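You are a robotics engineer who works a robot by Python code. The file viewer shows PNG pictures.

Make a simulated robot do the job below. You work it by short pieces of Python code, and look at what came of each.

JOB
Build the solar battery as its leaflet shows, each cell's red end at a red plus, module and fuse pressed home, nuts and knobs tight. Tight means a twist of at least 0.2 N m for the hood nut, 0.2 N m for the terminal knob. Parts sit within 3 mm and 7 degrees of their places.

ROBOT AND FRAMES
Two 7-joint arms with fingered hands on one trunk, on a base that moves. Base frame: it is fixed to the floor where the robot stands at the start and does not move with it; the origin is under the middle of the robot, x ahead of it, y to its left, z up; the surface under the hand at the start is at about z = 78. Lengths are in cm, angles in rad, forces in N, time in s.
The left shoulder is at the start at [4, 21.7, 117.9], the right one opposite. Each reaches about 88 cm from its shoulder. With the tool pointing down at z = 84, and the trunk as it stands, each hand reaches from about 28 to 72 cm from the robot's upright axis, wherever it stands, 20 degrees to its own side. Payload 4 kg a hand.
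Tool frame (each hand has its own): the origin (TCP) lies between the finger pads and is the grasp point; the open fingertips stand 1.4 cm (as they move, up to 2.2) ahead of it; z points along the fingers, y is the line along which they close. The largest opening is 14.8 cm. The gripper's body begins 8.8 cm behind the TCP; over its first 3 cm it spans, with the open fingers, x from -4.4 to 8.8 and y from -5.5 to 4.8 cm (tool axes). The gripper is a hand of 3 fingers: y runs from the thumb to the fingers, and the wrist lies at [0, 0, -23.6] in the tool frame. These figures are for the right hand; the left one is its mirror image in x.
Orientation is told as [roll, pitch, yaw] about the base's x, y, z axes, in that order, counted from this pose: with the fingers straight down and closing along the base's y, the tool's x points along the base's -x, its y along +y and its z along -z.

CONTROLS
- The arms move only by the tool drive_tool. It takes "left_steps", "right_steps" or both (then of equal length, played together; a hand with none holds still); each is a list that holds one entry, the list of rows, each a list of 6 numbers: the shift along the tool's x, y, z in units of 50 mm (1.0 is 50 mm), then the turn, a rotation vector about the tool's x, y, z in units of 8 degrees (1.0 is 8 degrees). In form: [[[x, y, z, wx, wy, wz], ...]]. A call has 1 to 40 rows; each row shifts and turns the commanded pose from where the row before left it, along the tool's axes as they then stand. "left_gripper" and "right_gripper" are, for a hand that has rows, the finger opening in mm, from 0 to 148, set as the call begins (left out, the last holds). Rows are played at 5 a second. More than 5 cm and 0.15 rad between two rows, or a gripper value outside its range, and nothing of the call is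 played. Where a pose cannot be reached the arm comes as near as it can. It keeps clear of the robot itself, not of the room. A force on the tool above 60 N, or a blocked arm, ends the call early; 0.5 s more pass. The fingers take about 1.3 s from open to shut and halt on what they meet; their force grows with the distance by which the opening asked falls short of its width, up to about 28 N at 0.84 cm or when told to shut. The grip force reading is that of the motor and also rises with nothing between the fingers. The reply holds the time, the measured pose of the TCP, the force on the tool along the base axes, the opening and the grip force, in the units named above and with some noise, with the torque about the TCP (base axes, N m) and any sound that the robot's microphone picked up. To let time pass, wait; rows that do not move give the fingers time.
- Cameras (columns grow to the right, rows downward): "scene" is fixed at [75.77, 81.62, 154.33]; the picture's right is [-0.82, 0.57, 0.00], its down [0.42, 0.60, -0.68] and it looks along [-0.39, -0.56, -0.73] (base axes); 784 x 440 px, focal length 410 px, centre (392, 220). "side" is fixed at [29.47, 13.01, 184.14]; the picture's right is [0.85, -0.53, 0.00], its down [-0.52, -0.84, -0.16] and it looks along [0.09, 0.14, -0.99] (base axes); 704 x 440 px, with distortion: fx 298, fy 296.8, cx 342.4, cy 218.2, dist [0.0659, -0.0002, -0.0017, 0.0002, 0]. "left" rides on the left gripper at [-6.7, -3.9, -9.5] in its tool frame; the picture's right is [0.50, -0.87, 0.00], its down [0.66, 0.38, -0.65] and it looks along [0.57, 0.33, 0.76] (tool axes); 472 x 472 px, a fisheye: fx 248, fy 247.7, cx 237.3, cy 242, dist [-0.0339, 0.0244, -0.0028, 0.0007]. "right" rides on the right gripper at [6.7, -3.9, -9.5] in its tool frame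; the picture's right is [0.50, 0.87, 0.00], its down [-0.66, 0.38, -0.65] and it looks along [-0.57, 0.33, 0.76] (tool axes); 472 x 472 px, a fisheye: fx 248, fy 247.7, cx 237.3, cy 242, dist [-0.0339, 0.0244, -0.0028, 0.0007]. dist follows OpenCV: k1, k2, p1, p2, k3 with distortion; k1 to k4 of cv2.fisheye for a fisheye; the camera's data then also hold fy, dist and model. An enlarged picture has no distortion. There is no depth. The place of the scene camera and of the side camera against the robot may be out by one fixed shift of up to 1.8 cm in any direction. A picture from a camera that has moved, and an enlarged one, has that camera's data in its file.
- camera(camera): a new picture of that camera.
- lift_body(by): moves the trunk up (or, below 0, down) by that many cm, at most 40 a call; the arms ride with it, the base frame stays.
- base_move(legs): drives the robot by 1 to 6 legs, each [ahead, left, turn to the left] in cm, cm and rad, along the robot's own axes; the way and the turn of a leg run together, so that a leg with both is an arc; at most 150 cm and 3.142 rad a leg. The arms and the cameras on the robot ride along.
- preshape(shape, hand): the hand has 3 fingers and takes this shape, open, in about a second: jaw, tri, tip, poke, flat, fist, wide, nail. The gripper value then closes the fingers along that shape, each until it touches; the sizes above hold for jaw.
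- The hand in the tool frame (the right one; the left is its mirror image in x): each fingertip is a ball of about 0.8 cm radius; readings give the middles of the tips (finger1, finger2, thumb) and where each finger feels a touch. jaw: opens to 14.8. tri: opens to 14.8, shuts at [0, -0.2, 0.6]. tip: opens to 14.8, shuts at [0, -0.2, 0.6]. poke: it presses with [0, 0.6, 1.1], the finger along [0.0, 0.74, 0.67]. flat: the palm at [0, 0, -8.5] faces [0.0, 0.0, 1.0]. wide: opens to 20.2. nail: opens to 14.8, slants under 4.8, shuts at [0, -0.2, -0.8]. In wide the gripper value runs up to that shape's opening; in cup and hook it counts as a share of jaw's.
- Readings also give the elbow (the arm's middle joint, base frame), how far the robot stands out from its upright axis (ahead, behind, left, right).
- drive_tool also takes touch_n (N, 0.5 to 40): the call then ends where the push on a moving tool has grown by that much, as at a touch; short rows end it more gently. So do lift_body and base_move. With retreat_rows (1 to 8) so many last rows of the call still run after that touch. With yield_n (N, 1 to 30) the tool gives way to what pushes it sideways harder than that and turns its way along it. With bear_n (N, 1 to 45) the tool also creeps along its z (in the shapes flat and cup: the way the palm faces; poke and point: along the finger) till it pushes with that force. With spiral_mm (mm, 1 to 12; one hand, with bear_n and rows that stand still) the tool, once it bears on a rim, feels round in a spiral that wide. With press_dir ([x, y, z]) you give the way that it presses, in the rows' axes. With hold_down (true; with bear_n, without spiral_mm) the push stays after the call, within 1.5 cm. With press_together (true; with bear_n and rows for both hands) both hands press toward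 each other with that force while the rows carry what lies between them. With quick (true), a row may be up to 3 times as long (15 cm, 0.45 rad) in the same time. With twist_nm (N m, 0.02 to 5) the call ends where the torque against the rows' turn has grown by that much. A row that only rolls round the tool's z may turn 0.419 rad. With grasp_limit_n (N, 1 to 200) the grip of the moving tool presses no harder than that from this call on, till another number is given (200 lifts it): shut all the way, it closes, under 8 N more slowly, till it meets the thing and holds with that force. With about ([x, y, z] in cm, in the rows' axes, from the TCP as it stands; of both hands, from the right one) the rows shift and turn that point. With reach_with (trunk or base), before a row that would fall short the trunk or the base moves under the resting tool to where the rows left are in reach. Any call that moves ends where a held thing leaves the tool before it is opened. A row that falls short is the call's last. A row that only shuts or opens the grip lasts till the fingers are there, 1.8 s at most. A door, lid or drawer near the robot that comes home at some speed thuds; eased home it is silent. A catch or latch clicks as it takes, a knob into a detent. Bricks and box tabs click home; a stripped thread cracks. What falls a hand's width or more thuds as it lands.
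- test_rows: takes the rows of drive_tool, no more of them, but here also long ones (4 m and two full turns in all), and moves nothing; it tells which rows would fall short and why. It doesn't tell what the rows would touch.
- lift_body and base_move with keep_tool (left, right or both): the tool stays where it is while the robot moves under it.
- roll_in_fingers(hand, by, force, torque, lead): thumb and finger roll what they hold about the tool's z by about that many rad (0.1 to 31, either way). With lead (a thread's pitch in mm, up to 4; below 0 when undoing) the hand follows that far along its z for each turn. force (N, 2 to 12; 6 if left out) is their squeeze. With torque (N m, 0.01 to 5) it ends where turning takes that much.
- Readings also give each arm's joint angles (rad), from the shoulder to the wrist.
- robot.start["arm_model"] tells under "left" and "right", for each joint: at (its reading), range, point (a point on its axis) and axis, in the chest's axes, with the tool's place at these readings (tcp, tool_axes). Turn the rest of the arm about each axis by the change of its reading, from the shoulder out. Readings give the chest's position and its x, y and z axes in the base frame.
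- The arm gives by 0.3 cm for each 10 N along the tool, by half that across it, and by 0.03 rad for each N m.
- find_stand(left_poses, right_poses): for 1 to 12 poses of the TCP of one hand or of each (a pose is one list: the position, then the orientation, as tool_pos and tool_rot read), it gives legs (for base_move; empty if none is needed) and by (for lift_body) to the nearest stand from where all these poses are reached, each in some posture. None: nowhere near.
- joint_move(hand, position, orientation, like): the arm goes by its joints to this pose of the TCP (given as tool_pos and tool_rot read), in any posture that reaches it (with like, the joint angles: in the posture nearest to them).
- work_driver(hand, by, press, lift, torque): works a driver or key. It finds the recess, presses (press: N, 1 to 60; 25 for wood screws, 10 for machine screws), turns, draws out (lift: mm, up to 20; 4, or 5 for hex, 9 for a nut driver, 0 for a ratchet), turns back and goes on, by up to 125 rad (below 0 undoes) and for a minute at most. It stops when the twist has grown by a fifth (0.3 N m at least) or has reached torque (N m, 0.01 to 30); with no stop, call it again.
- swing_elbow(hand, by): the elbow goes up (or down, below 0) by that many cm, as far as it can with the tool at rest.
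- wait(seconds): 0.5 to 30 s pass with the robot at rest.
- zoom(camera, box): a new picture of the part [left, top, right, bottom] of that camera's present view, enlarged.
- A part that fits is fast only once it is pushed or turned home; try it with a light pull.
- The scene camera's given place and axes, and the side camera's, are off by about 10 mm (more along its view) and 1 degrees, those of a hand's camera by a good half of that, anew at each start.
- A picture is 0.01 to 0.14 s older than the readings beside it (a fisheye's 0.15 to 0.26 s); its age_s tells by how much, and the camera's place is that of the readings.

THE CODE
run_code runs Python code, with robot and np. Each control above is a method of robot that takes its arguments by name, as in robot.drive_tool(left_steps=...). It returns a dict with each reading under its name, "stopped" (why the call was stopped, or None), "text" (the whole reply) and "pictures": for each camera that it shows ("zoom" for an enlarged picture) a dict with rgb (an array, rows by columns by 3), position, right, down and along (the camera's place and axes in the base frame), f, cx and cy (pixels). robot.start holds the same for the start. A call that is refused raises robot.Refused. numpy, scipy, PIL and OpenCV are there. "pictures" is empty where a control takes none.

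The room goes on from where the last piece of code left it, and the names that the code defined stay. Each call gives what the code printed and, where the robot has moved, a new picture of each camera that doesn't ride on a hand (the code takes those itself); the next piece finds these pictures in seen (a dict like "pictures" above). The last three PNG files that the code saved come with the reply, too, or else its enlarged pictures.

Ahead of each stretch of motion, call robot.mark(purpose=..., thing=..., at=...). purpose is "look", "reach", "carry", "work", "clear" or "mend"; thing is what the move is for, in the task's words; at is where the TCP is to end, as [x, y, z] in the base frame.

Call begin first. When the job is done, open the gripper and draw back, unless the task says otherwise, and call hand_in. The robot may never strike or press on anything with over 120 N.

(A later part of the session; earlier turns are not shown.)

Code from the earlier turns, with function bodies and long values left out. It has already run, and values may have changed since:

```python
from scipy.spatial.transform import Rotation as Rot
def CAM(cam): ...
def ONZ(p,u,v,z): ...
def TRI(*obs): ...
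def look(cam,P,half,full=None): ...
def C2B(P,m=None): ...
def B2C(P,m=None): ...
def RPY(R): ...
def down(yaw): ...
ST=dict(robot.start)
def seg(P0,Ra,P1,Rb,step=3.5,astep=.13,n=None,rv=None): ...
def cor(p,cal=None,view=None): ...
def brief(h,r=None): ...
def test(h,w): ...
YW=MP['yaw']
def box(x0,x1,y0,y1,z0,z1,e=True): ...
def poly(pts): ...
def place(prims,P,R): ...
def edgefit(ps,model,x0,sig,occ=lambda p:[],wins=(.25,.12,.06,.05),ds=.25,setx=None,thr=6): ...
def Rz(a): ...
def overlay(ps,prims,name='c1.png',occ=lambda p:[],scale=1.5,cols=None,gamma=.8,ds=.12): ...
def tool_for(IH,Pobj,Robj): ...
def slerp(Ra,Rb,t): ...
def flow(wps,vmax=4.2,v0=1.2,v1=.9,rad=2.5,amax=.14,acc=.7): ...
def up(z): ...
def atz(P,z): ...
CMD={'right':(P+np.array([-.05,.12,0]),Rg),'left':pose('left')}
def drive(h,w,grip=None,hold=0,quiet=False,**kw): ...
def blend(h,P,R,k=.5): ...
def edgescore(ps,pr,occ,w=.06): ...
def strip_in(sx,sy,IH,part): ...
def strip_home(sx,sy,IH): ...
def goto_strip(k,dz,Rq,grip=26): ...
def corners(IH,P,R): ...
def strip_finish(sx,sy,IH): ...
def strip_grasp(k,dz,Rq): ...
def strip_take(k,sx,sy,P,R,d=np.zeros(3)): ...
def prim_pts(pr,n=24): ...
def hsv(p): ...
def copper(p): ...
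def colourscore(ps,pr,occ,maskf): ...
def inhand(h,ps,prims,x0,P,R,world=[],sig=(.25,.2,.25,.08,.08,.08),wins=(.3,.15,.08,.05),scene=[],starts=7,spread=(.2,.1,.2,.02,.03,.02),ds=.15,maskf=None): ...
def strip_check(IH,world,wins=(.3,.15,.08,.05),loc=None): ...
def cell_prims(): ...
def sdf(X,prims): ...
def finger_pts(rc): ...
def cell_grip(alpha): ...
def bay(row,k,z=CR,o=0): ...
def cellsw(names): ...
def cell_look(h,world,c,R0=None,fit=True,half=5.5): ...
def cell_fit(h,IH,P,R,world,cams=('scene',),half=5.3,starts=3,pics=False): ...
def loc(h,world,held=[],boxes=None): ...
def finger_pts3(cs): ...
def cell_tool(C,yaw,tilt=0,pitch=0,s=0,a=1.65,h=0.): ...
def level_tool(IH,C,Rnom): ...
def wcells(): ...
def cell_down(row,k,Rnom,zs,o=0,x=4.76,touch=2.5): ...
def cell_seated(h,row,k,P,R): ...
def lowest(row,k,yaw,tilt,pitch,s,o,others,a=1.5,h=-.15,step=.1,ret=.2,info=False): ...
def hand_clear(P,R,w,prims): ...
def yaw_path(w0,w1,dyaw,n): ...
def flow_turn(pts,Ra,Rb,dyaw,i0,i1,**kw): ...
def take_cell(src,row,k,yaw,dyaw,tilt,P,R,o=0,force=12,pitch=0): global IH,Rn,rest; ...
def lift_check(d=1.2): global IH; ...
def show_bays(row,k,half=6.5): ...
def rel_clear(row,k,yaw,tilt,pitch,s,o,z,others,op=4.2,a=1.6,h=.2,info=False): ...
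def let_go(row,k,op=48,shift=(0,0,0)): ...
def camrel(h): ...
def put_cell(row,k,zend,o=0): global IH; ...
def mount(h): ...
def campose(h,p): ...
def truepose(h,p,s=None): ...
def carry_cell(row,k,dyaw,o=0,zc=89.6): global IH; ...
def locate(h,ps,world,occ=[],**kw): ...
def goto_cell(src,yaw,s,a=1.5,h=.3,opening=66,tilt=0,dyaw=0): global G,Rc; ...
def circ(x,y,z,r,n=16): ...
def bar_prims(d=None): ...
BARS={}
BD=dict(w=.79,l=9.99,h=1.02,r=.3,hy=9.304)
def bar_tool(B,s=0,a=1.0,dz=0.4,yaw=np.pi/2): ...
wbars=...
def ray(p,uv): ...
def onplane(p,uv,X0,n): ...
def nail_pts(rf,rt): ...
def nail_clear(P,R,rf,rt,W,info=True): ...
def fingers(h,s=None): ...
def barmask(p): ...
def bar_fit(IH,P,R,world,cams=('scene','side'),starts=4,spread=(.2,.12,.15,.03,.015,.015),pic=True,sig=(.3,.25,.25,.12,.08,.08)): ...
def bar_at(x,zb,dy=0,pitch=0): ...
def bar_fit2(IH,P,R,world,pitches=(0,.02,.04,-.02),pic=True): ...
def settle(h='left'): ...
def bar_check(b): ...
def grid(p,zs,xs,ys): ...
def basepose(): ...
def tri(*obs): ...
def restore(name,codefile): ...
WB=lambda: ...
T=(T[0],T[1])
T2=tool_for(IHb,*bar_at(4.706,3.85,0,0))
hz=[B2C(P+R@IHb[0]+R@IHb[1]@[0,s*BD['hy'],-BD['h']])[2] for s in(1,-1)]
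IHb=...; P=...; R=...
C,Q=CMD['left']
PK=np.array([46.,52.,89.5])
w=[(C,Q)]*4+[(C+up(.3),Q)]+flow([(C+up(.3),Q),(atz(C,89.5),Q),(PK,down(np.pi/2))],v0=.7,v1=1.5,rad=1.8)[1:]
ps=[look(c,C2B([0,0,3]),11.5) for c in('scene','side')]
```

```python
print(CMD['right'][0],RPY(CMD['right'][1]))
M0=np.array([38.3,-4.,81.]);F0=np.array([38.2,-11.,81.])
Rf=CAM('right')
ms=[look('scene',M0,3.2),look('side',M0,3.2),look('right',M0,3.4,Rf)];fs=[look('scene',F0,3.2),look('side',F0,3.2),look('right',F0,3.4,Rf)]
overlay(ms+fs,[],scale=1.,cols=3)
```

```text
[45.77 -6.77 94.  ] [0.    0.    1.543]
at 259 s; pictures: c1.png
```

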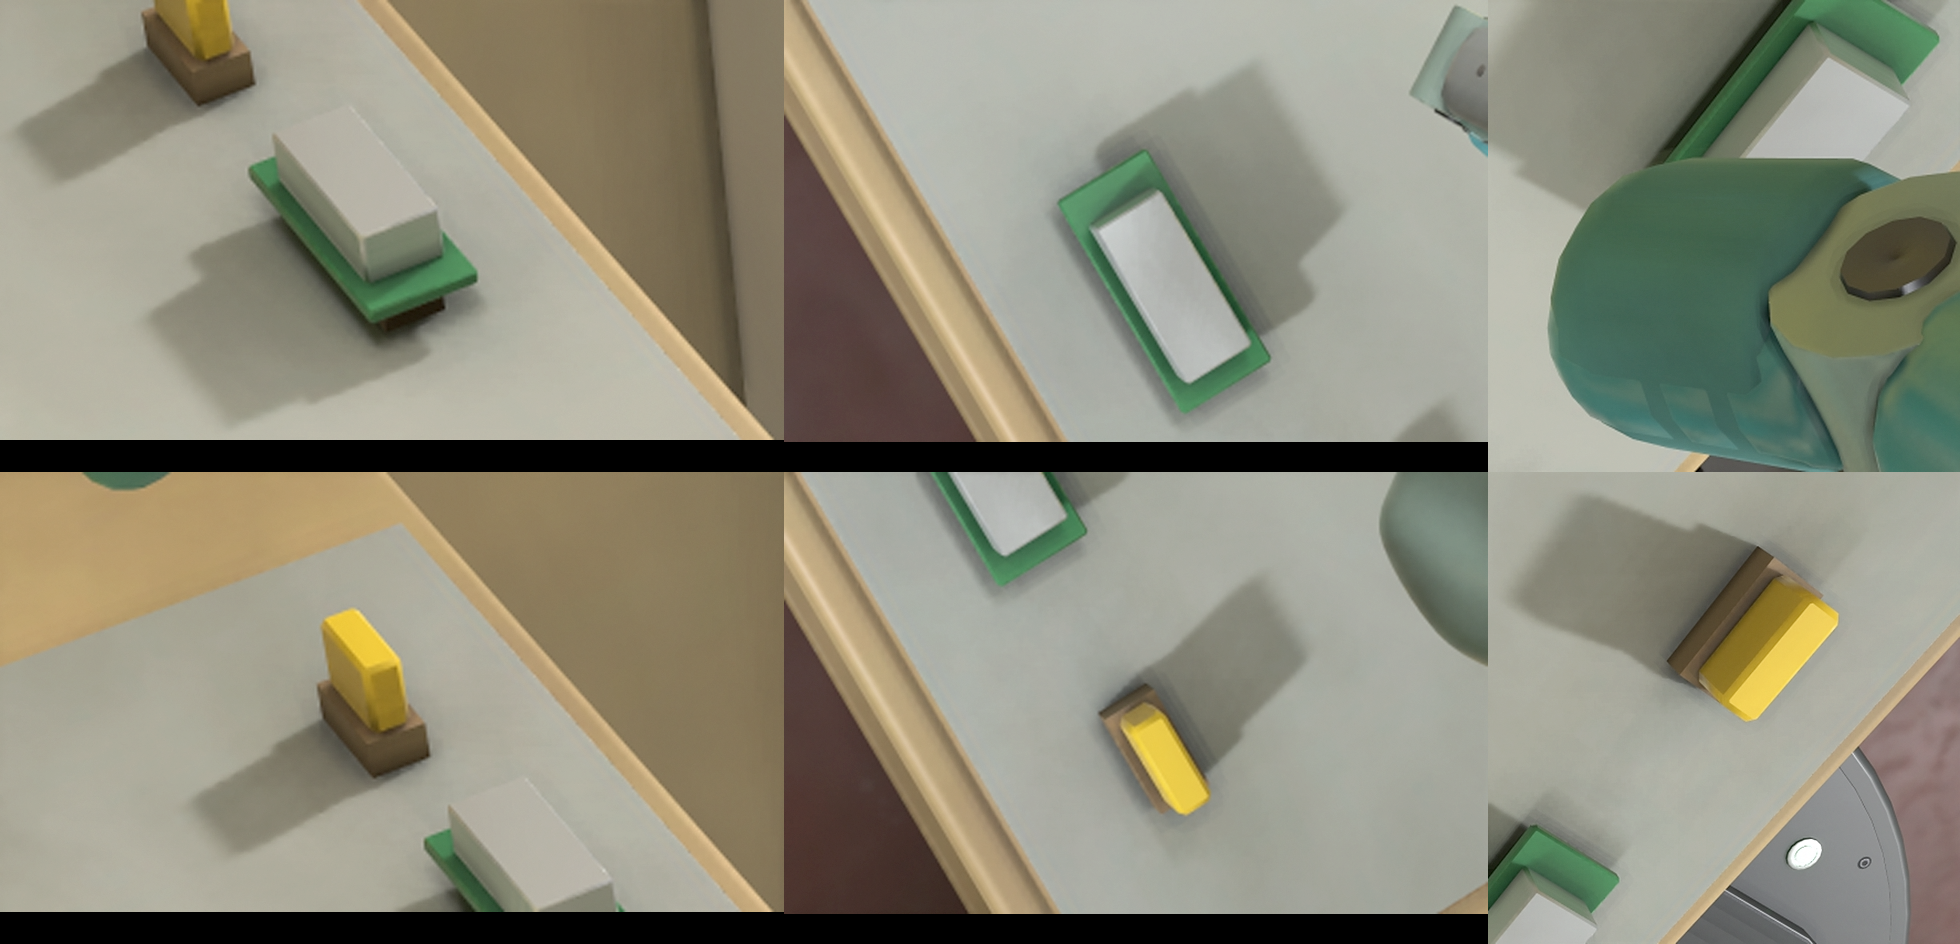

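```python
a,b=ms[:2]
pts=[TRI((a,*u),(b,*v)) for u,v in(((362,237),(373,193)),((438,206),(309,231)),((273,135),(465,344)),((351,107),(406,382)),((371,311),(361,151)),((476,273),(275,202)),((249,169),(486,358)))]
for p in pts:print(p)
top=np.mean([p[0] for p in pts[:4]],0)
def mod_prims(d):
    return [box(-d['w'],d['w'],-d['l'],d['l'],-d['h'],0),box(-d['W'],d['W'],-d['L'],d['L'],-d['h']-d['t'],-d['h'])]
km=['w','l','h','W','L','t']
m=lambda x:place(mod_prims(dict(zip(km,x[4:]))),x[:3],Rz(x[3]))
x,info=edgefit([a,b],m,np.r_[top,YW,.7,1.7,1.3,1.0,2.3,.3],(.1,.1,.1,.03)+(.15,)*6,wins=(.2,.12,.07,.05),ds=.06);print(x.round(3),info['n'],info['inl'])
MD=dict(zip(km,x[4:]));MOD=(x[:3],Rz(x[3]));pm=m(x)
a2,b2=fs[:2]
ft=TRI((a2,362,169),(b2,384,291));print(ft)
m2=lambda x:place([box(-x[4],x[4],-x[5],x[5],-x[6],0),box(-x[7],x[7],-x[8],x[8],78.9-x[2],-x[6])],x[:3],Rz(x[3]))
x,info=edgefit([a2,b2],m2,np.r_[ft[0],YW,.35,.95,1.9,.55,1.1],(.1,.1,.1,.03)+(.15,)*5,wins=(.2,.12,.07,.05),ds=.06);print(x.round(3),info['n'],info['inl'])
FD=dict(w=x[4],l=x[5],h=x[6]);FUSE=(x[:3],Rz(x[3]));pf=m2(x);FH=[pf[1]]
overlay(ms+fs,pm+pf,occ=lambda p:fingers('right'),scale=1.,cols=3)
```

```text
(array([38.998, -3.773, 81.073]), [0.03, 0.03])
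(array([37.457, -3.709, 81.123]), [0.04, 0.04])
(array([38.932, -7.323, 81.026]), [0.02, 0.02])
(array([37.42 , -7.272, 81.042]), [0.04, 0.04])
(array([39.34 , -3.098, 79.992]), [0.01, 0.01])
(array([37.236, -3.018, 79.952]), [0.01, 0.01])
(array([39.234, -8.009, 79.93 ]), [0.01, 0.01])
[38.216 -5.537 81.079 -0.03   0.785  1.791  1.142  1.103  2.472  0.221] 1214 0.85
(array([ 38.   , -12.481,  81.148]), [0.03, 0.03])
[ 38.025 -12.505  81.194  -0.026   0.319   0.998   2.159   0.599   1.097] 545 0.83
at 259 s; pictures: c1.png
```

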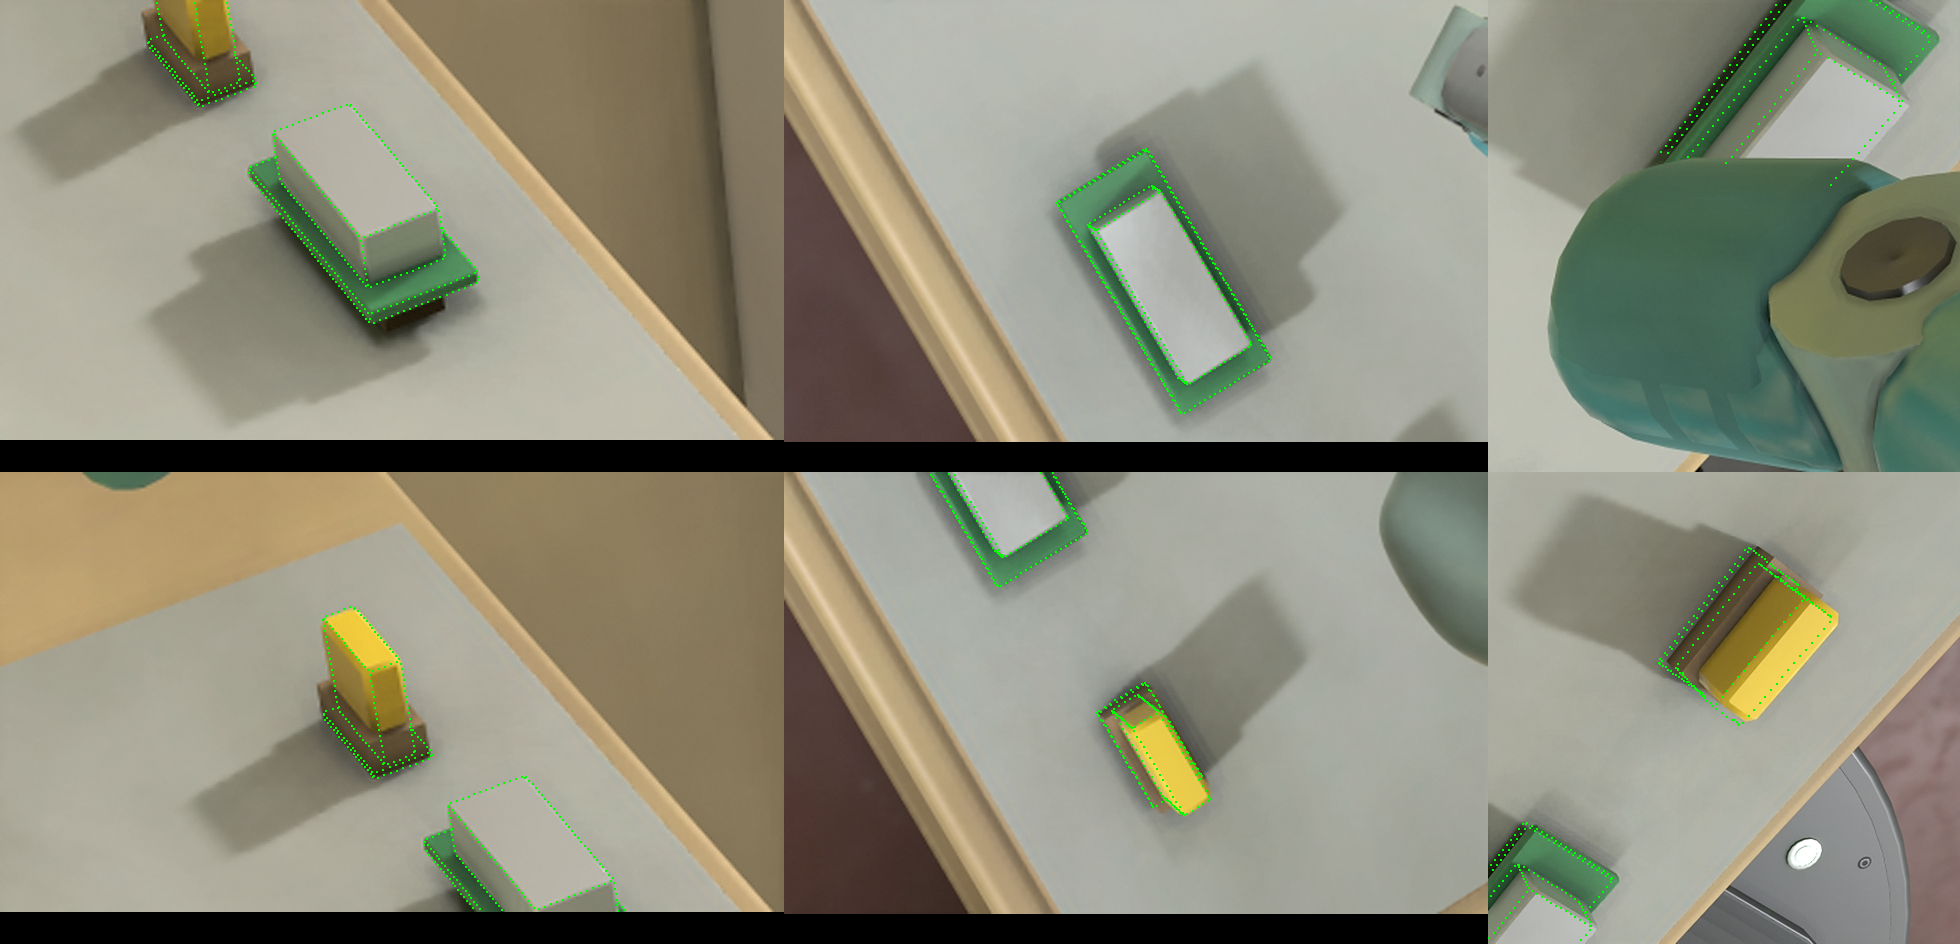

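```python
m2=lambda x:place([box(-x[4],x[4],-x[5],x[5],-x[6],0),box(-x[7],x[7],-x[8],x[8],78.9-x[2],-x[6])],x[:3],Rz(x[3]))
x,info=edgefit([a2,b2],m2,np.r_[38.02,-12.5,81.2,YW,.35,1.0,1.5,.6,1.1],(.05,.05,.05,.02,.04,.05,.06,.05,.05),wins=(.1,.07,.05),ds=.06);print(x.round(3),info['n'],info['inl'])
FD=dict(w=x[4],l=x[5],h=x[6]);FUSE=(x[:3],Rz(x[3]));FH=[m2(x)[1]]
def fuse_prims():return [box(-FD['w'],FD['w'],-FD['l'],FD['l'],-FD['h'],0)]
MD.update(h=1.11,t=.25)
WC=wcells()+wbars(BARS)
def part_tool(B,a,zc,yaw=np.pi/2):
    """zc: tip middles below the part's top"""
    R=B[1]@down(yaw);return B[0]-up(zc)-R@[0,-a,.6],R
G,Rc=part_tool(MOD,.85,.36)
print(G,hand_clear(G,Rc,4.2,place(fuse_prims(),*FUSE)),hand_clear(G,Rc,4.2,place(mod_prims(MD),*MOD)))
C,Q=CMD['right']
w=flow([(C,Q),(atz(G,87.),Rc),(atz(G,83.3),Rc)],v0=1.2,v1=.6,rad=2.5)
if test('right',w):
    robot.mark(purpose='reach',thing='module',at=list(map(float,G)))
    drive('right',w,grip=42,hold=4)
    WM=place(mod_prims(MD),*MOD);WF=place(fuse_prims(),*FUSE)+FH
    P,R=loc('right',WC+WM+WF,boxes=[[140,120,340,320],[100,250,300,450],[200,20,400,220]]);blend('right',P,R,.8);print('module in tool',R.T@(MOD[0]-P))
    overlay([CAM('right'),look('right',P,4.5),look('scene',P,5)],WC+WM+WF,occ=lambda p:fingers('right'),scale=1.1,cols=3)
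```

```text
[ 38.034 -12.531  81.118  -0.035   0.385   0.995   1.418   0.599   1.105] 597 0.83
[37.367 -5.511 81.319] 2.79 0.49
every row is in reach
right t 261.7 pos [37.29, -5.35, 83.02] rot [-0.003, -0.004, 1.541] F [-0.4, -0.7, -0.4] T [0.0, 0.03, -0.01] open 4.11 grip 0.1 stopped None
    right_mean force: [0.08, 0.16, 0.02]
    right_fingertips: [[2.55, 1.35, 0.52], [-2.49, 1.36, 0.57], [-0.05, -2.95, 0.57]]
    right_joint angles: [1.459, 0.956, -1.906, 2.405, -2.417, 1.593, 1.059]
    right joints allow a turn about the tool's z of: [2.443, -4.363]
    err [-0.08  0.16 -0.28] [ 0.004 -0.003  0.   ] rows 10
located [37.49  -5.419 83.234] [-0.006 -0.004  1.541] vs reading [ 0.2  -0.07  0.21] n 260 inl 0.76 [112, 108, 103, 102, 94, 89]
true - cmd [ 0.12  0.09 -0.07] [ 0.004 -0.006  0.001]
module in tool [ 0.105 -0.716  2.159]
at 262 s; pictures: scene, side, c1.png
```

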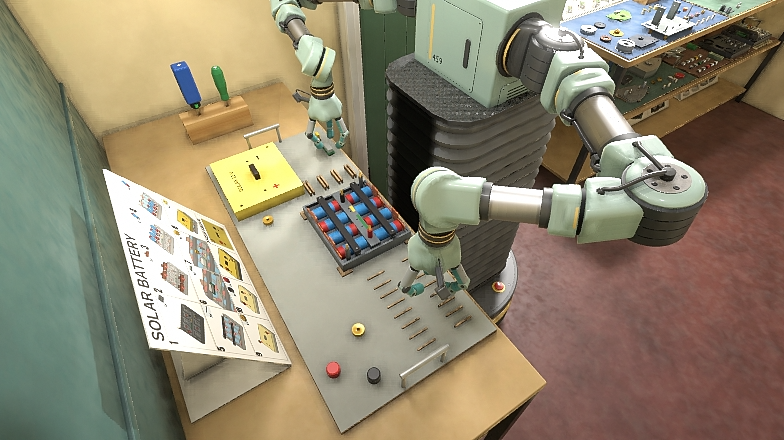

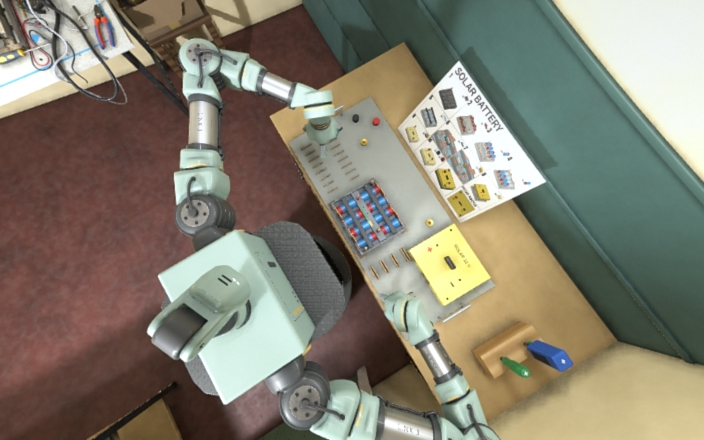

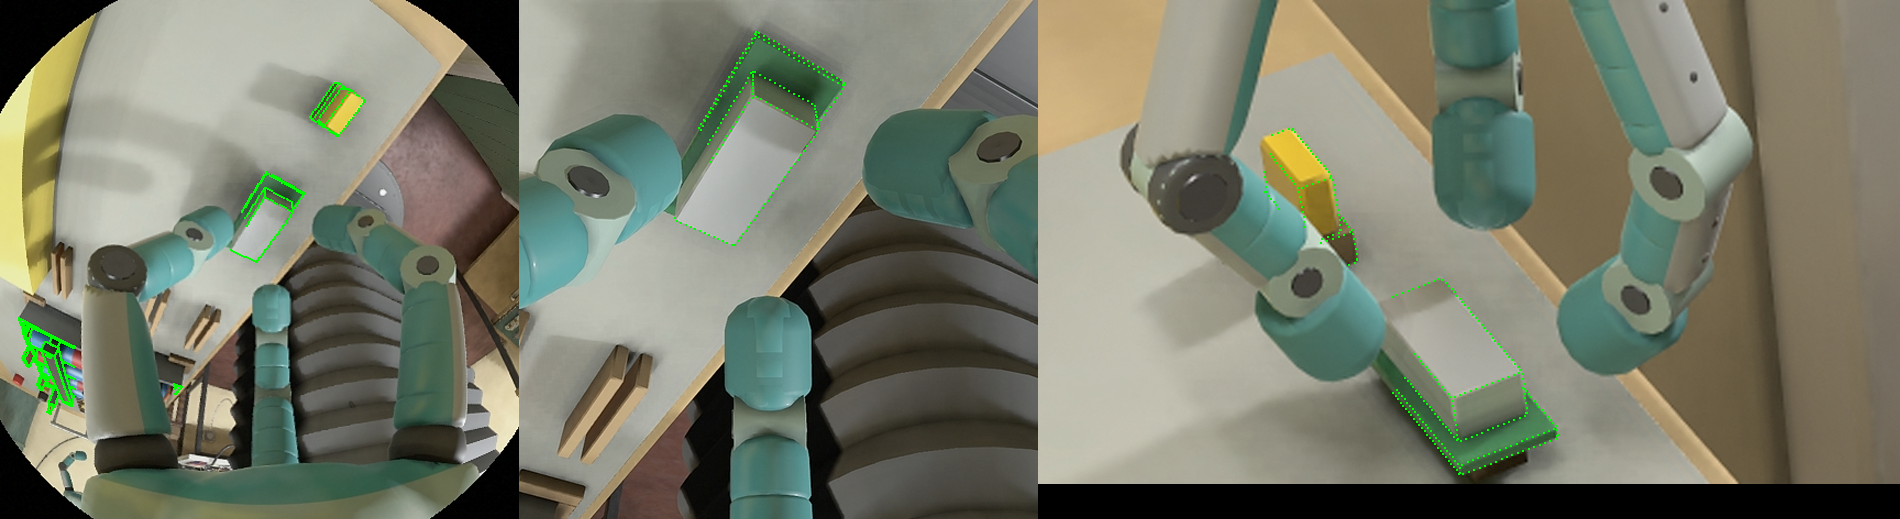

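```python
C,Q=CMD['right']
drive('right',[(C,Q),(atz(G,82.5),Rc),(atz(G,81.9),Rc),(atz(G,81.5),Rc),(G,Rc)],hold=4)
RB=[[140,120,340,320],[200,20,400,220]]
P,R=loc('right',WC+WM+WF,boxes=RB);blend('right',P,R,.8);print('module in tool',R.T@(MOD[0]-P),'aim',Rc.T@(MOD[0]-G))
overlay([look('right',P,3.5),look('scene',P,4)],WC+WM+WF,occ=lambda p:fingers('right'),scale=1.4,cols=3)
```

```text
right t 263.4 pos [37.24, -5.37, 81.15] rot [-0.002, -0.004, 1.541] F [-0.5, 0.3, -0.1] T [-0.01, 0.02, 0.05] open 4.11 grip 0.0 stopped None
    right_mean force: [-0.21, 0.27, 0.01]
    right_fingertips: [[2.55, 1.35, 0.52], [-2.49, 1.36, 0.57], [-0.05, -2.95, 0.57]]
    right_joint angles: [1.429, 0.941, -1.946, 2.377, -2.452, 1.548, 1.086]
    right joints allow a turn about the tool's z of: [2.443, -4.363]
    err [-0.13  0.14 -0.17] [ 0.004 -0.002  0.   ] rows 8
located [37.489 -5.362 81.381] [ 0.001 -0.004  1.54 ] vs reading [0.25 0.01 0.23] n 248 inl 0.76 [97, 91, 89, 80, 74, 73]
true - cmd [0.12 0.15 0.06] [ 0.004  0.001 -0.001]
module in tool [ 0.154 -0.732  0.302] aim [-0.   -0.85  0.24]
at 263 s; pictures: scene, side, c1.png
```

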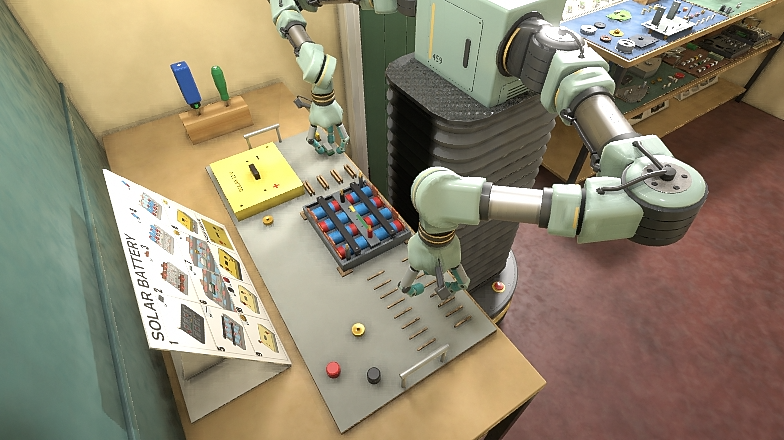

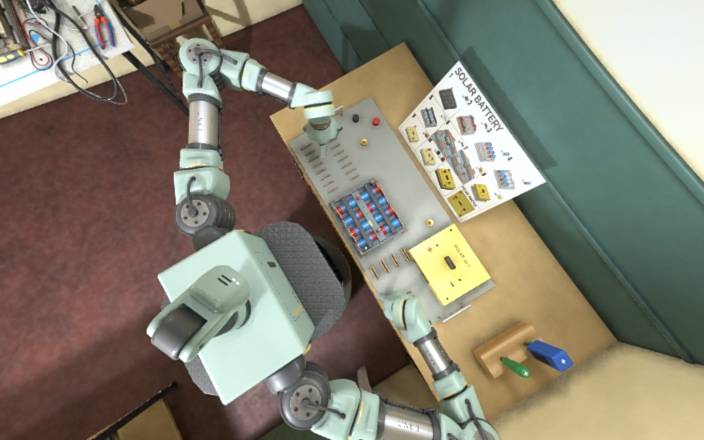

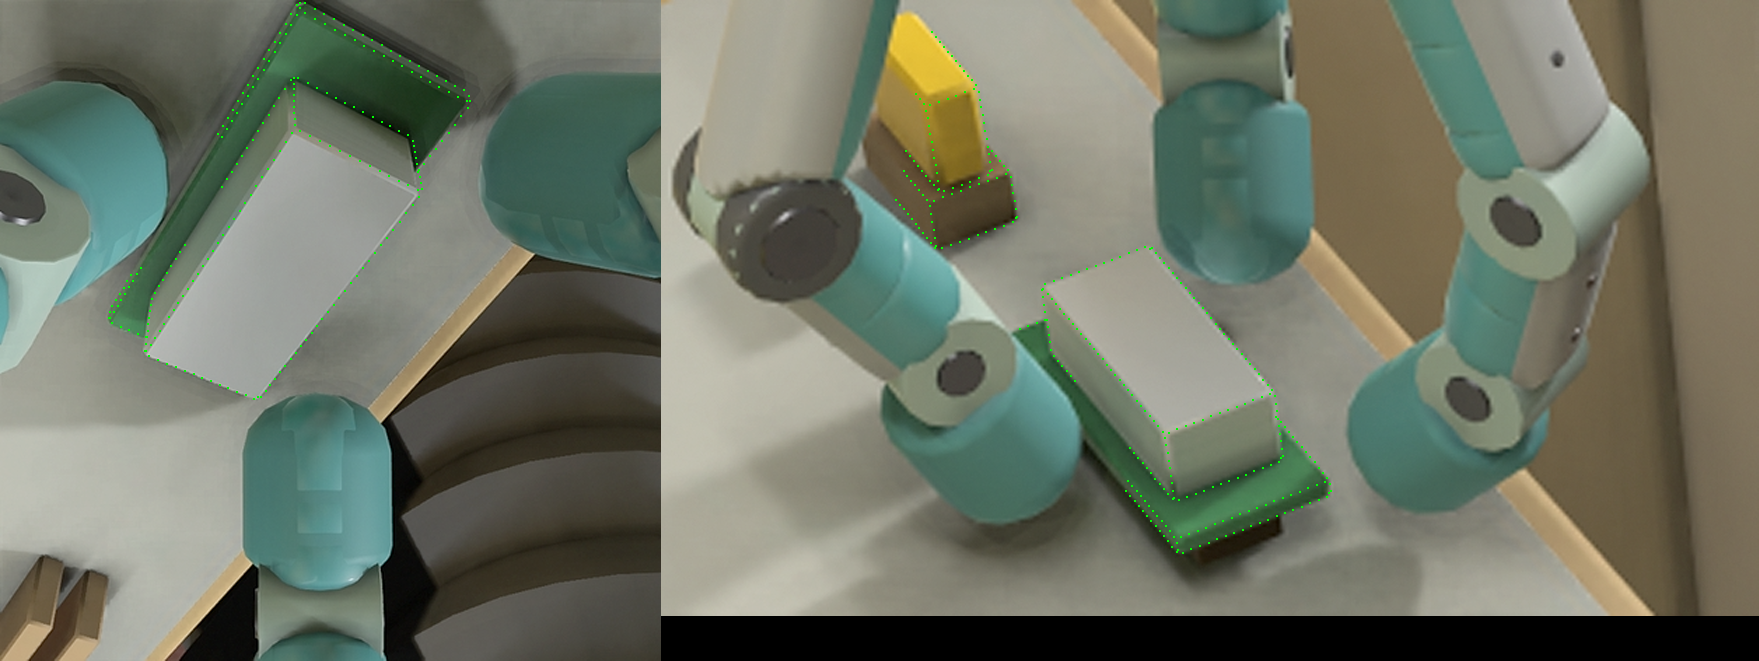

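```python
def close(h,w,force,n=10):
    drive(h,w,grip=0,hold=n,grasp_limit_n=force,quiet=True)
    for i in range(4):
        if ST[h+'_finger_force']>.8*force:break
        settle()
    brief(h);return ST[h+'_finger_force']>.6*force
ok=close('right',[CMD['right'],(G-up(.08),Rc)],18)
P,R=loc('right',WC+WM+WF,boxes=RB);print('module in tool',R.T@(MOD[0]-P))
overlay([look('right',P,3.5),look('scene',P,4)],WC+WM+WF,occ=lambda p:fingers('right'),scale=1.4,cols=3)
```

```text
right t 267.8 pos [36.97, -5.39, 81.14] rot [0.003, 0.006, 1.541] F [-1.4, -0.3, 4.7] T [-0.01, -0.03, 0.04] open 1.57 grip 5.1 stopped None
    right_mean force: [-1.35, -0.23, 5.01]
    right_fingertips: [[0.69, 0.55, 0.66], [-0.64, 0.54, 0.62], [-0.01, -2.41, 0.51]]
    right_touch: [[0.39, 0.3, 0.88], -, [0.03, -2.15, 1.09]]
    right_joint angles: [1.429, 0.939, -1.95, 2.379, -2.454, 1.555, 1.084]
located [37.234 -5.456 81.346] [0.003 0.005 1.54 ] vs reading [ 0.26 -0.07  0.21] n 212 inl 0.79 [86, 83, 80, 79, 61, 56]
module in tool [ 0.05  -0.985  0.264]
at 268 s; pictures: scene, side, c1.png
```

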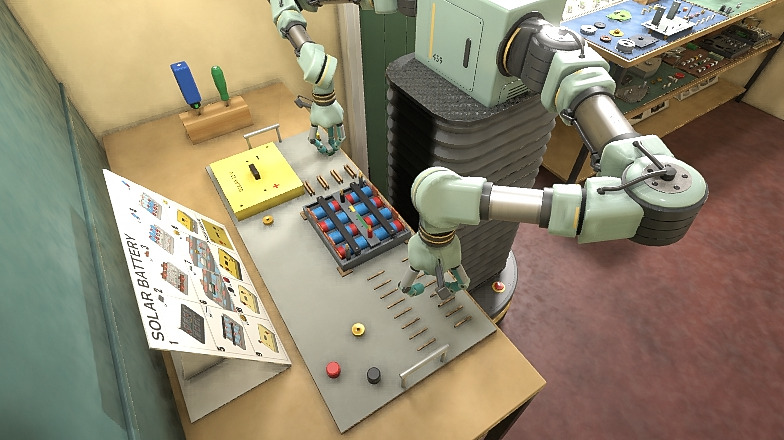

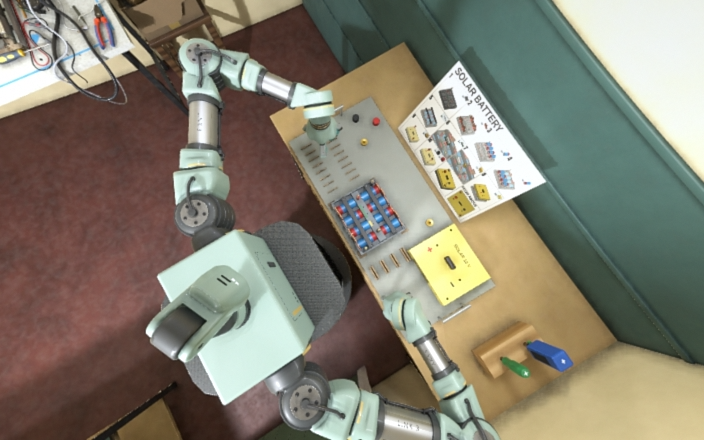

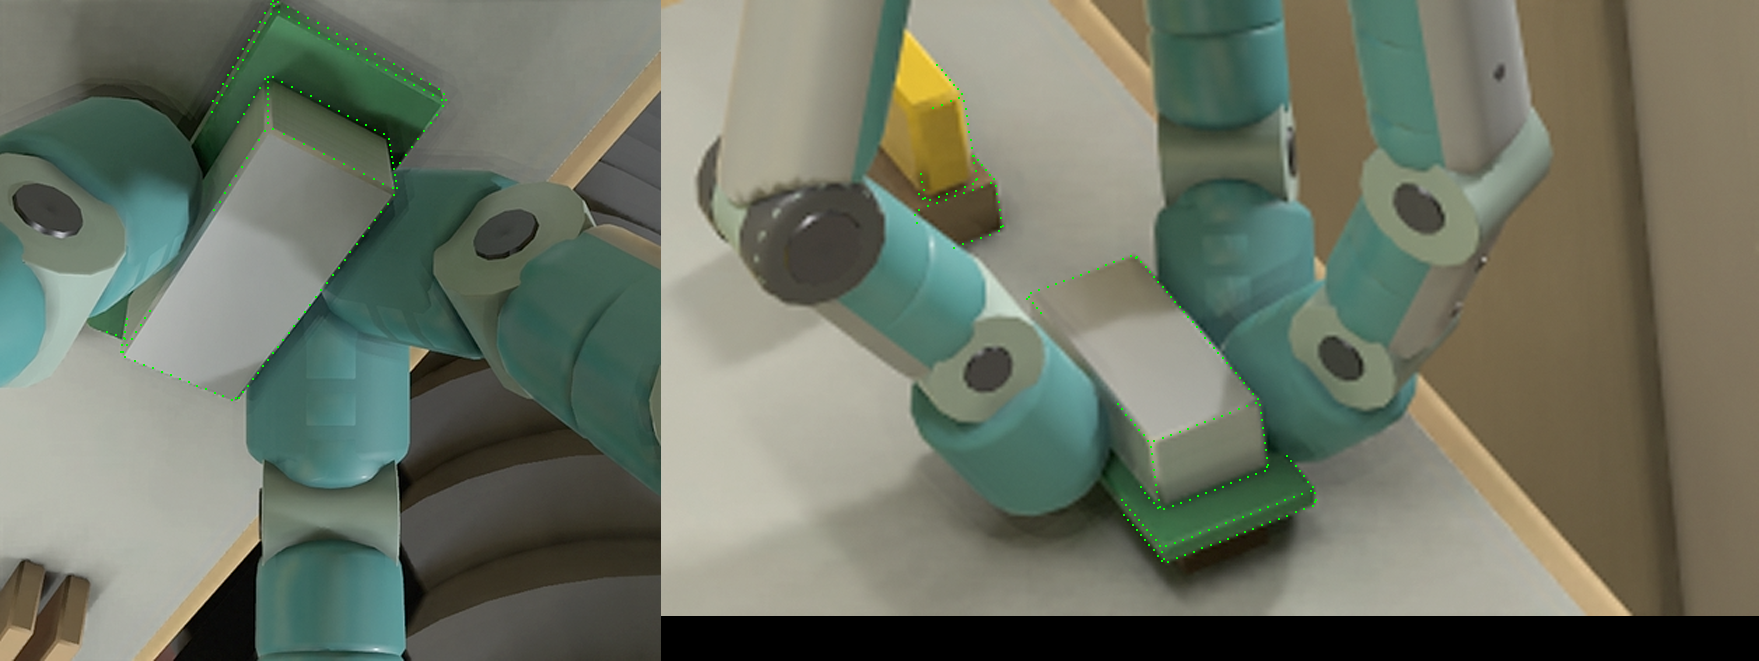

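```python
C,Q=CMD['right']
drive('right',[(C,Q),(C+up(.24),Q)],grip=0,hold=5,grasp_limit_n=18)
P,R=loc('right',WC+WF,boxes=RB)
ps=[look('right',P,3.5),look('scene',P,4)]
tips=[(ft,) for ft in ST['right_fingertips']]
from itertools import product
def ballring(c,r,eye):
    d=(c-eye)/np.linalg.norm(c-eye);u=np.cross(d,[0,0,1.]);u/=np.linalg.norm(u);v=np.cross(d,u);return poly([c+r*(np.cos(t)*u+np.sin(t)*v) for t in np.arange(24)*np.pi/12])
overlay(ps,WM+[ballring(P+R@np.array(t),.85,cor(ps[1])['position']) for t in ST['right_fingertips']],scale=1.4,cols=3)
```

```text
right t 269.6 pos [37.05, -5.55, 81.32] rot [0.003, 0.006, 1.541] F [-0.1, 0.7, -0.6] T [0.01, 0.02, -0.02] open 1.47 grip 15.8 stopped None
    right_mean force: [-0.63, 0.08, 0.0]
    right_fingertips: [[0.55, 0.48, 0.64], [-0.64, 0.54, 0.62], [-0.05, -2.27, 0.55]]
    right_touch: [-, -, [0.0, -1.96, 0.69]]
    right_joint angles: [1.433, 0.941, -1.948, 2.379, -2.45, 1.557, 1.08]
    right joints allow a turn about the tool's z of: [2.443, -4.363]
    err [-0.32 -0.04 -0.16] [-0.006  0.003  0.   ] rows 6
located [37.285 -5.529 81.432] [0.003 0.002 1.542] vs reading [0.24 0.02 0.11] n 70 inl 0.94 [26, 26, 24, 23, 22, 22]
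at 270 s; pictures: scene, side, c1.png
```

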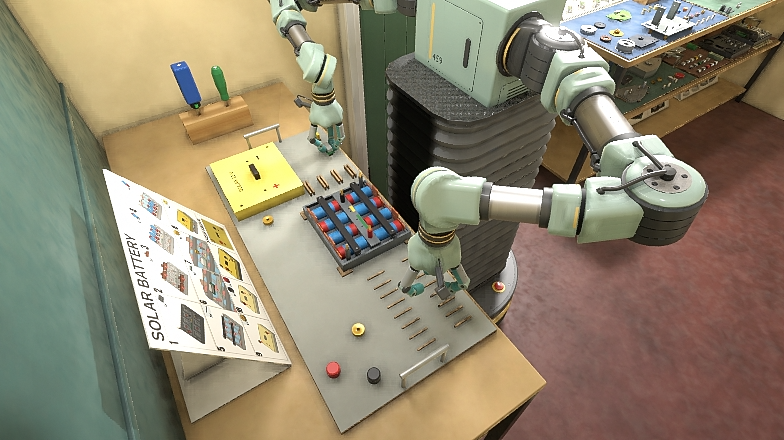

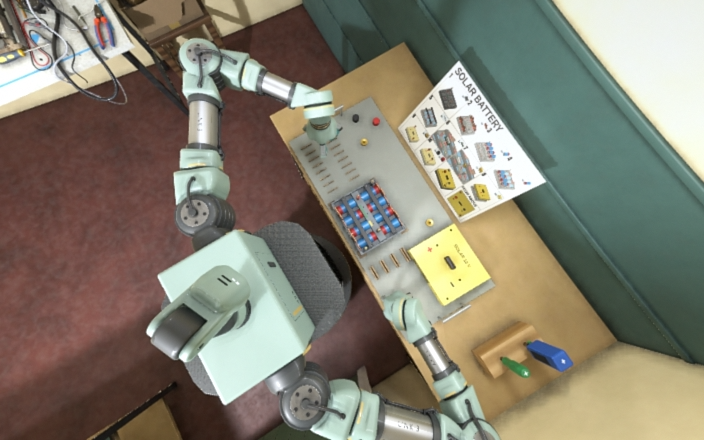

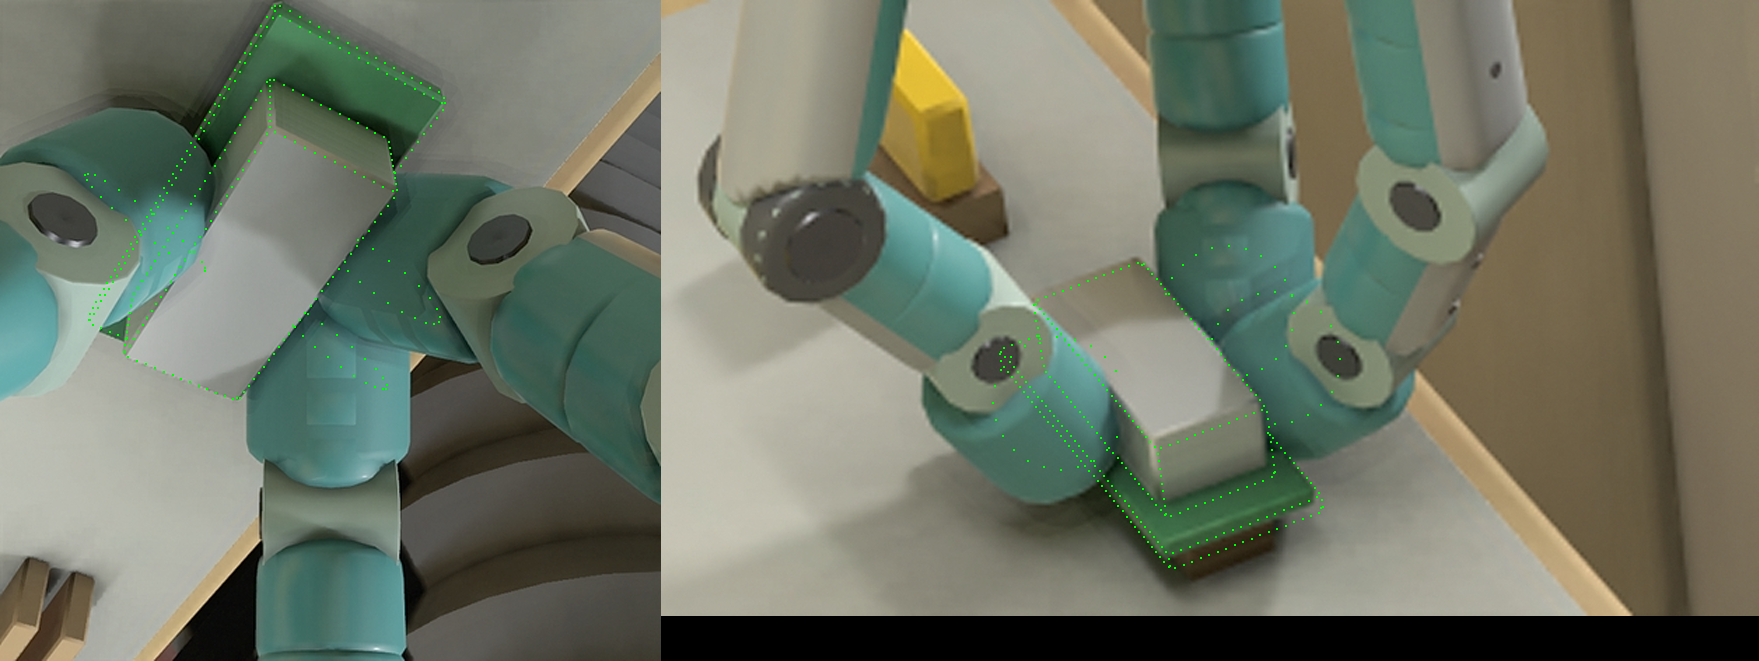

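```python
def part_fit(h,prims,IH,P,R,world,cams=('scene','side'),half=3.2,starts=3,pic=True,sig=(.15,.15,.15,.05,.05,.05),extra=[],spread=(.1,.1,.12,.02,.02,.02)):
    Pb=P+R@IH[0];c=Pb-up(.6);js=[look(h,c,half)];sc=[look(k,c,half) for k in cams]+extra
    IH,pr=inhand(h,js,prims,IH,P,R,world,scene=sc,starts=starts,sig=sig,spread=spread,ds=.06,wins=(.2,.12,.07,.04))
    Pb,Rb=P+R@IH[0],R@IH[1];print('top in case',B2C(Pb).round(3),'rot',np.degrees(Rot.from_matrix(Rz(-YW)@Rb).as_rotvec()).round(2))
    if pic:overlay(js+sc,pr+world,occ=lambda p:fingers(h),scale=1.,cols=3)
    return IH
IHm=(R.T@(MOD[0]+up(.1)-P),R.T@MOD[1])
IHm=part_fit('right',mod_prims(MD),IHm,P,R,WF,cams=('scene',),pic=False)
MH=MD['h']+MD['t']
def mod_at(zb,dx=0,dy=0):return C2B([dx,2.205+dy,zb+MH]),Rz(YW)
blend('right',P,R,.5)
C,Q=CMD['right'];Tg,Rt=tool_for(IHm,*mod_at(4.6))
w=flow([(C,Q),(C+up(1.2),Q),(atz(C,89.6)+[.5,2,0],Rt),(atz(Tg,89.6),Rt),(Tg,Rt)],v0=.4,v1=.6,vmax=3.6,rad=1.6,acc=.55)
if test('right',w):
    robot.mark(purpose='carry',thing='module',at=list(map(float,Tg-up(1.4))))
    drive('right',w,hold=4)
    P,R=loc('right',WC,(mod_prims(MD),IHm));IHm=part_fit('right',mod_prims(MD),IHm,P,R,WC,extra=[look('scene',MOD[0]-up(1.4),2.5),look('side',MOD[0]-up(1.4),2.5),look('left',P-up(1.5),2.5)])
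```

```text
in hand [ 0.067 -0.965  0.285] deg [ 0.34 -0.93  0.28] n 680 scores [0.74, 0.73, 0.73, 0.71, 0.7, 0.68] sd [0.003 0.004 0.005] [0.28 0.18 0.11]
top in case [ -7.276 -29.619   1.784] rot [ 0.93 -0.34 -0.4 ]
true - cmd [-0.08 -0.02 -0.05] [-0.002  0.003  0.002]
every row is in reach
right t 273.7 pos [45.33, 26.21, 85.47] rot [0.013, 0.019, 1.547] F [-1.4, 0.2, -0.1] T [-0.01, 0.04, -0.03] open 1.47 grip 17.4 stopped None
    right_mean force: [0.22, -0.18, -0.61]
    right_fingertips: [[0.41, 0.53, 0.61], [-0.64, 0.54, 0.62], [-0.05, -2.18, 0.5]]
    right_touch: [-, -, [0.03, -1.91, 0.74]]
    right_joint angles: [1.485, 0.002, -1.749, 1.676, -2.185, 1.705, 1.189]
    right joints allow a turn about the tool's z of: [2.269, -4.363]
    err [-0.09  0.12 -0.14] [-0.001  0.004 -0.002] rows 20
located [45.502 26.354 85.542] [0.013 0.021 1.551] vs reading [0.17 0.14 0.07] n 1986 inl 0.65 [755, 718, 704, 702, 674, 660]
in hand [ 0.085 -0.922  0.273] deg [ 1.1  -1.95  1.18] n 871 scores [0.7, 0.7, 0.69, 0.66, 0.66, 0.61] sd [0.003 0.004 0.005] [0.21 0.17 0.09]
top in case [0.032 2.459 5.9  ] rot [ 1.82 -0.89 -1.07]
at 274 s; pictures: scene, side, c1.png
```

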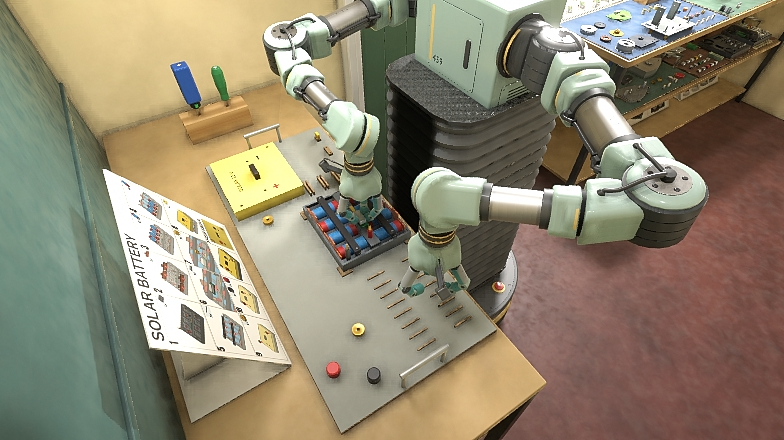

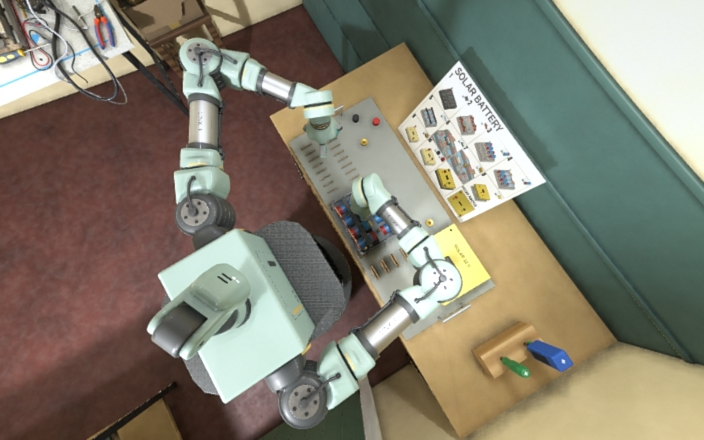

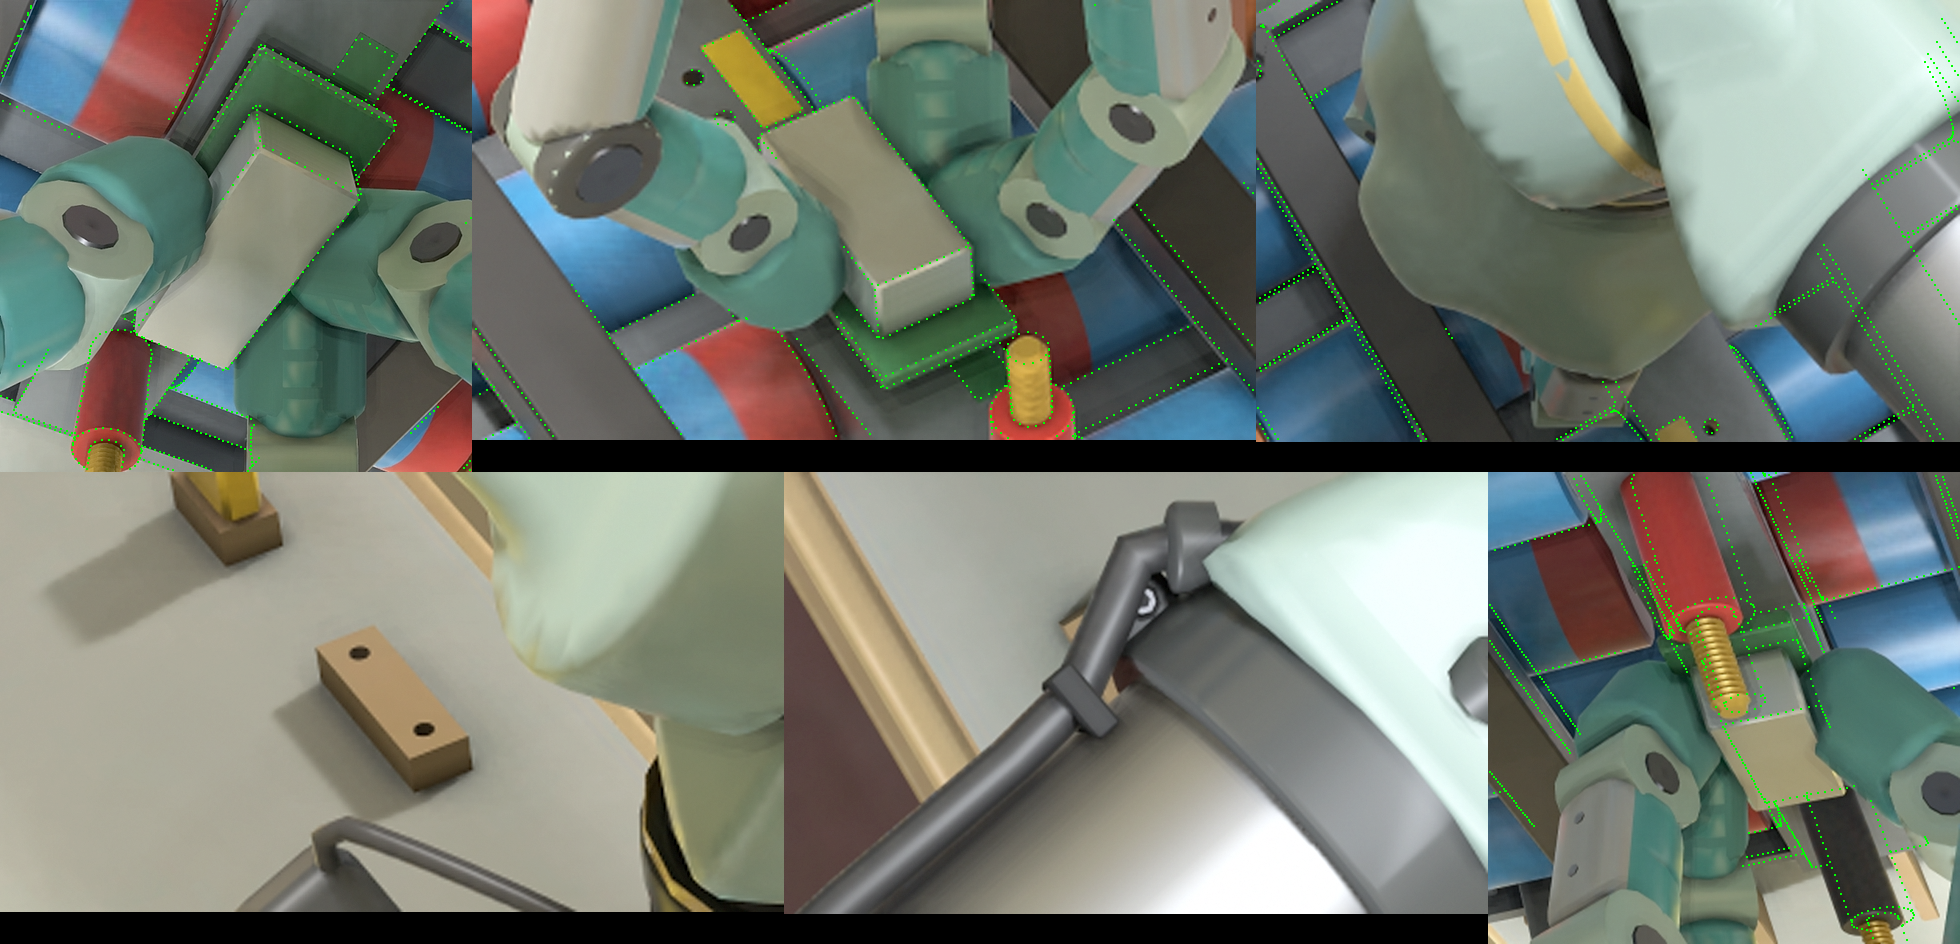

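```python
hp=look('scene',MOD[0]-up(1.4),2.5)
for uv in((359,181),(424,257)):print('holder hole in module frame',(MOD[1].T@(ONZ(hp,*uv,79.72)-MOD[0])).round(3))
def reg_left(world,occ=[]):
    Lf=CAM('left');tl=[look('left',C2B([0,3,3.5]),5,Lf),look('left',C2B([0,4,3]),10,Lf)]
    return locate('left',tl,world,occ=fingers('right')+occ)
reg_left(WC,place(mod_prims(MD),P+R@IHm[0],R@IHm[1]))
IHm=part_fit('right',mod_prims(MD),IHm,P,R,WC,cams=('scene',),extra=[look('left',P-up(1.2),2.8)],starts=4)
def pins(IH,P,R,hs,d):return [B2C(P+R@IH[0]+R@IH[1]@[0,s*hs,-d]).round(3) for s in(1,-1)]
print(pins(IHm,P,R,1.302,MH+.75))
```

```text
holder hole in module frame [ 0.031 -1.282 -1.359]
holder hole in module frame [ 0.008  1.316 -1.359]
located [46.176 52.226 89.626] [-0.002 -0.001  1.566] vs reading [0.16 0.18 0.2 ] n 1367 inl 0.56 [472, 470, 458, 442, 436, 420]
in hand [ 0.084 -0.926  0.274] deg [-0.61  0.37 -0.34] n 963 scores [0.77, 0.77, 0.77, 0.76, 0.76, 0.76, 0.72, 0.71] sd [0.003 0.004 0.006] [0.21 0.2  0.09]
top in case [0.036 2.46  5.899] rot [ 1.44 -0.28 -0.75]
[array([0.065, 3.815, 3.822]), array([0.028, 1.212, 3.757])]
at 274 s; pictures: c1.png
```

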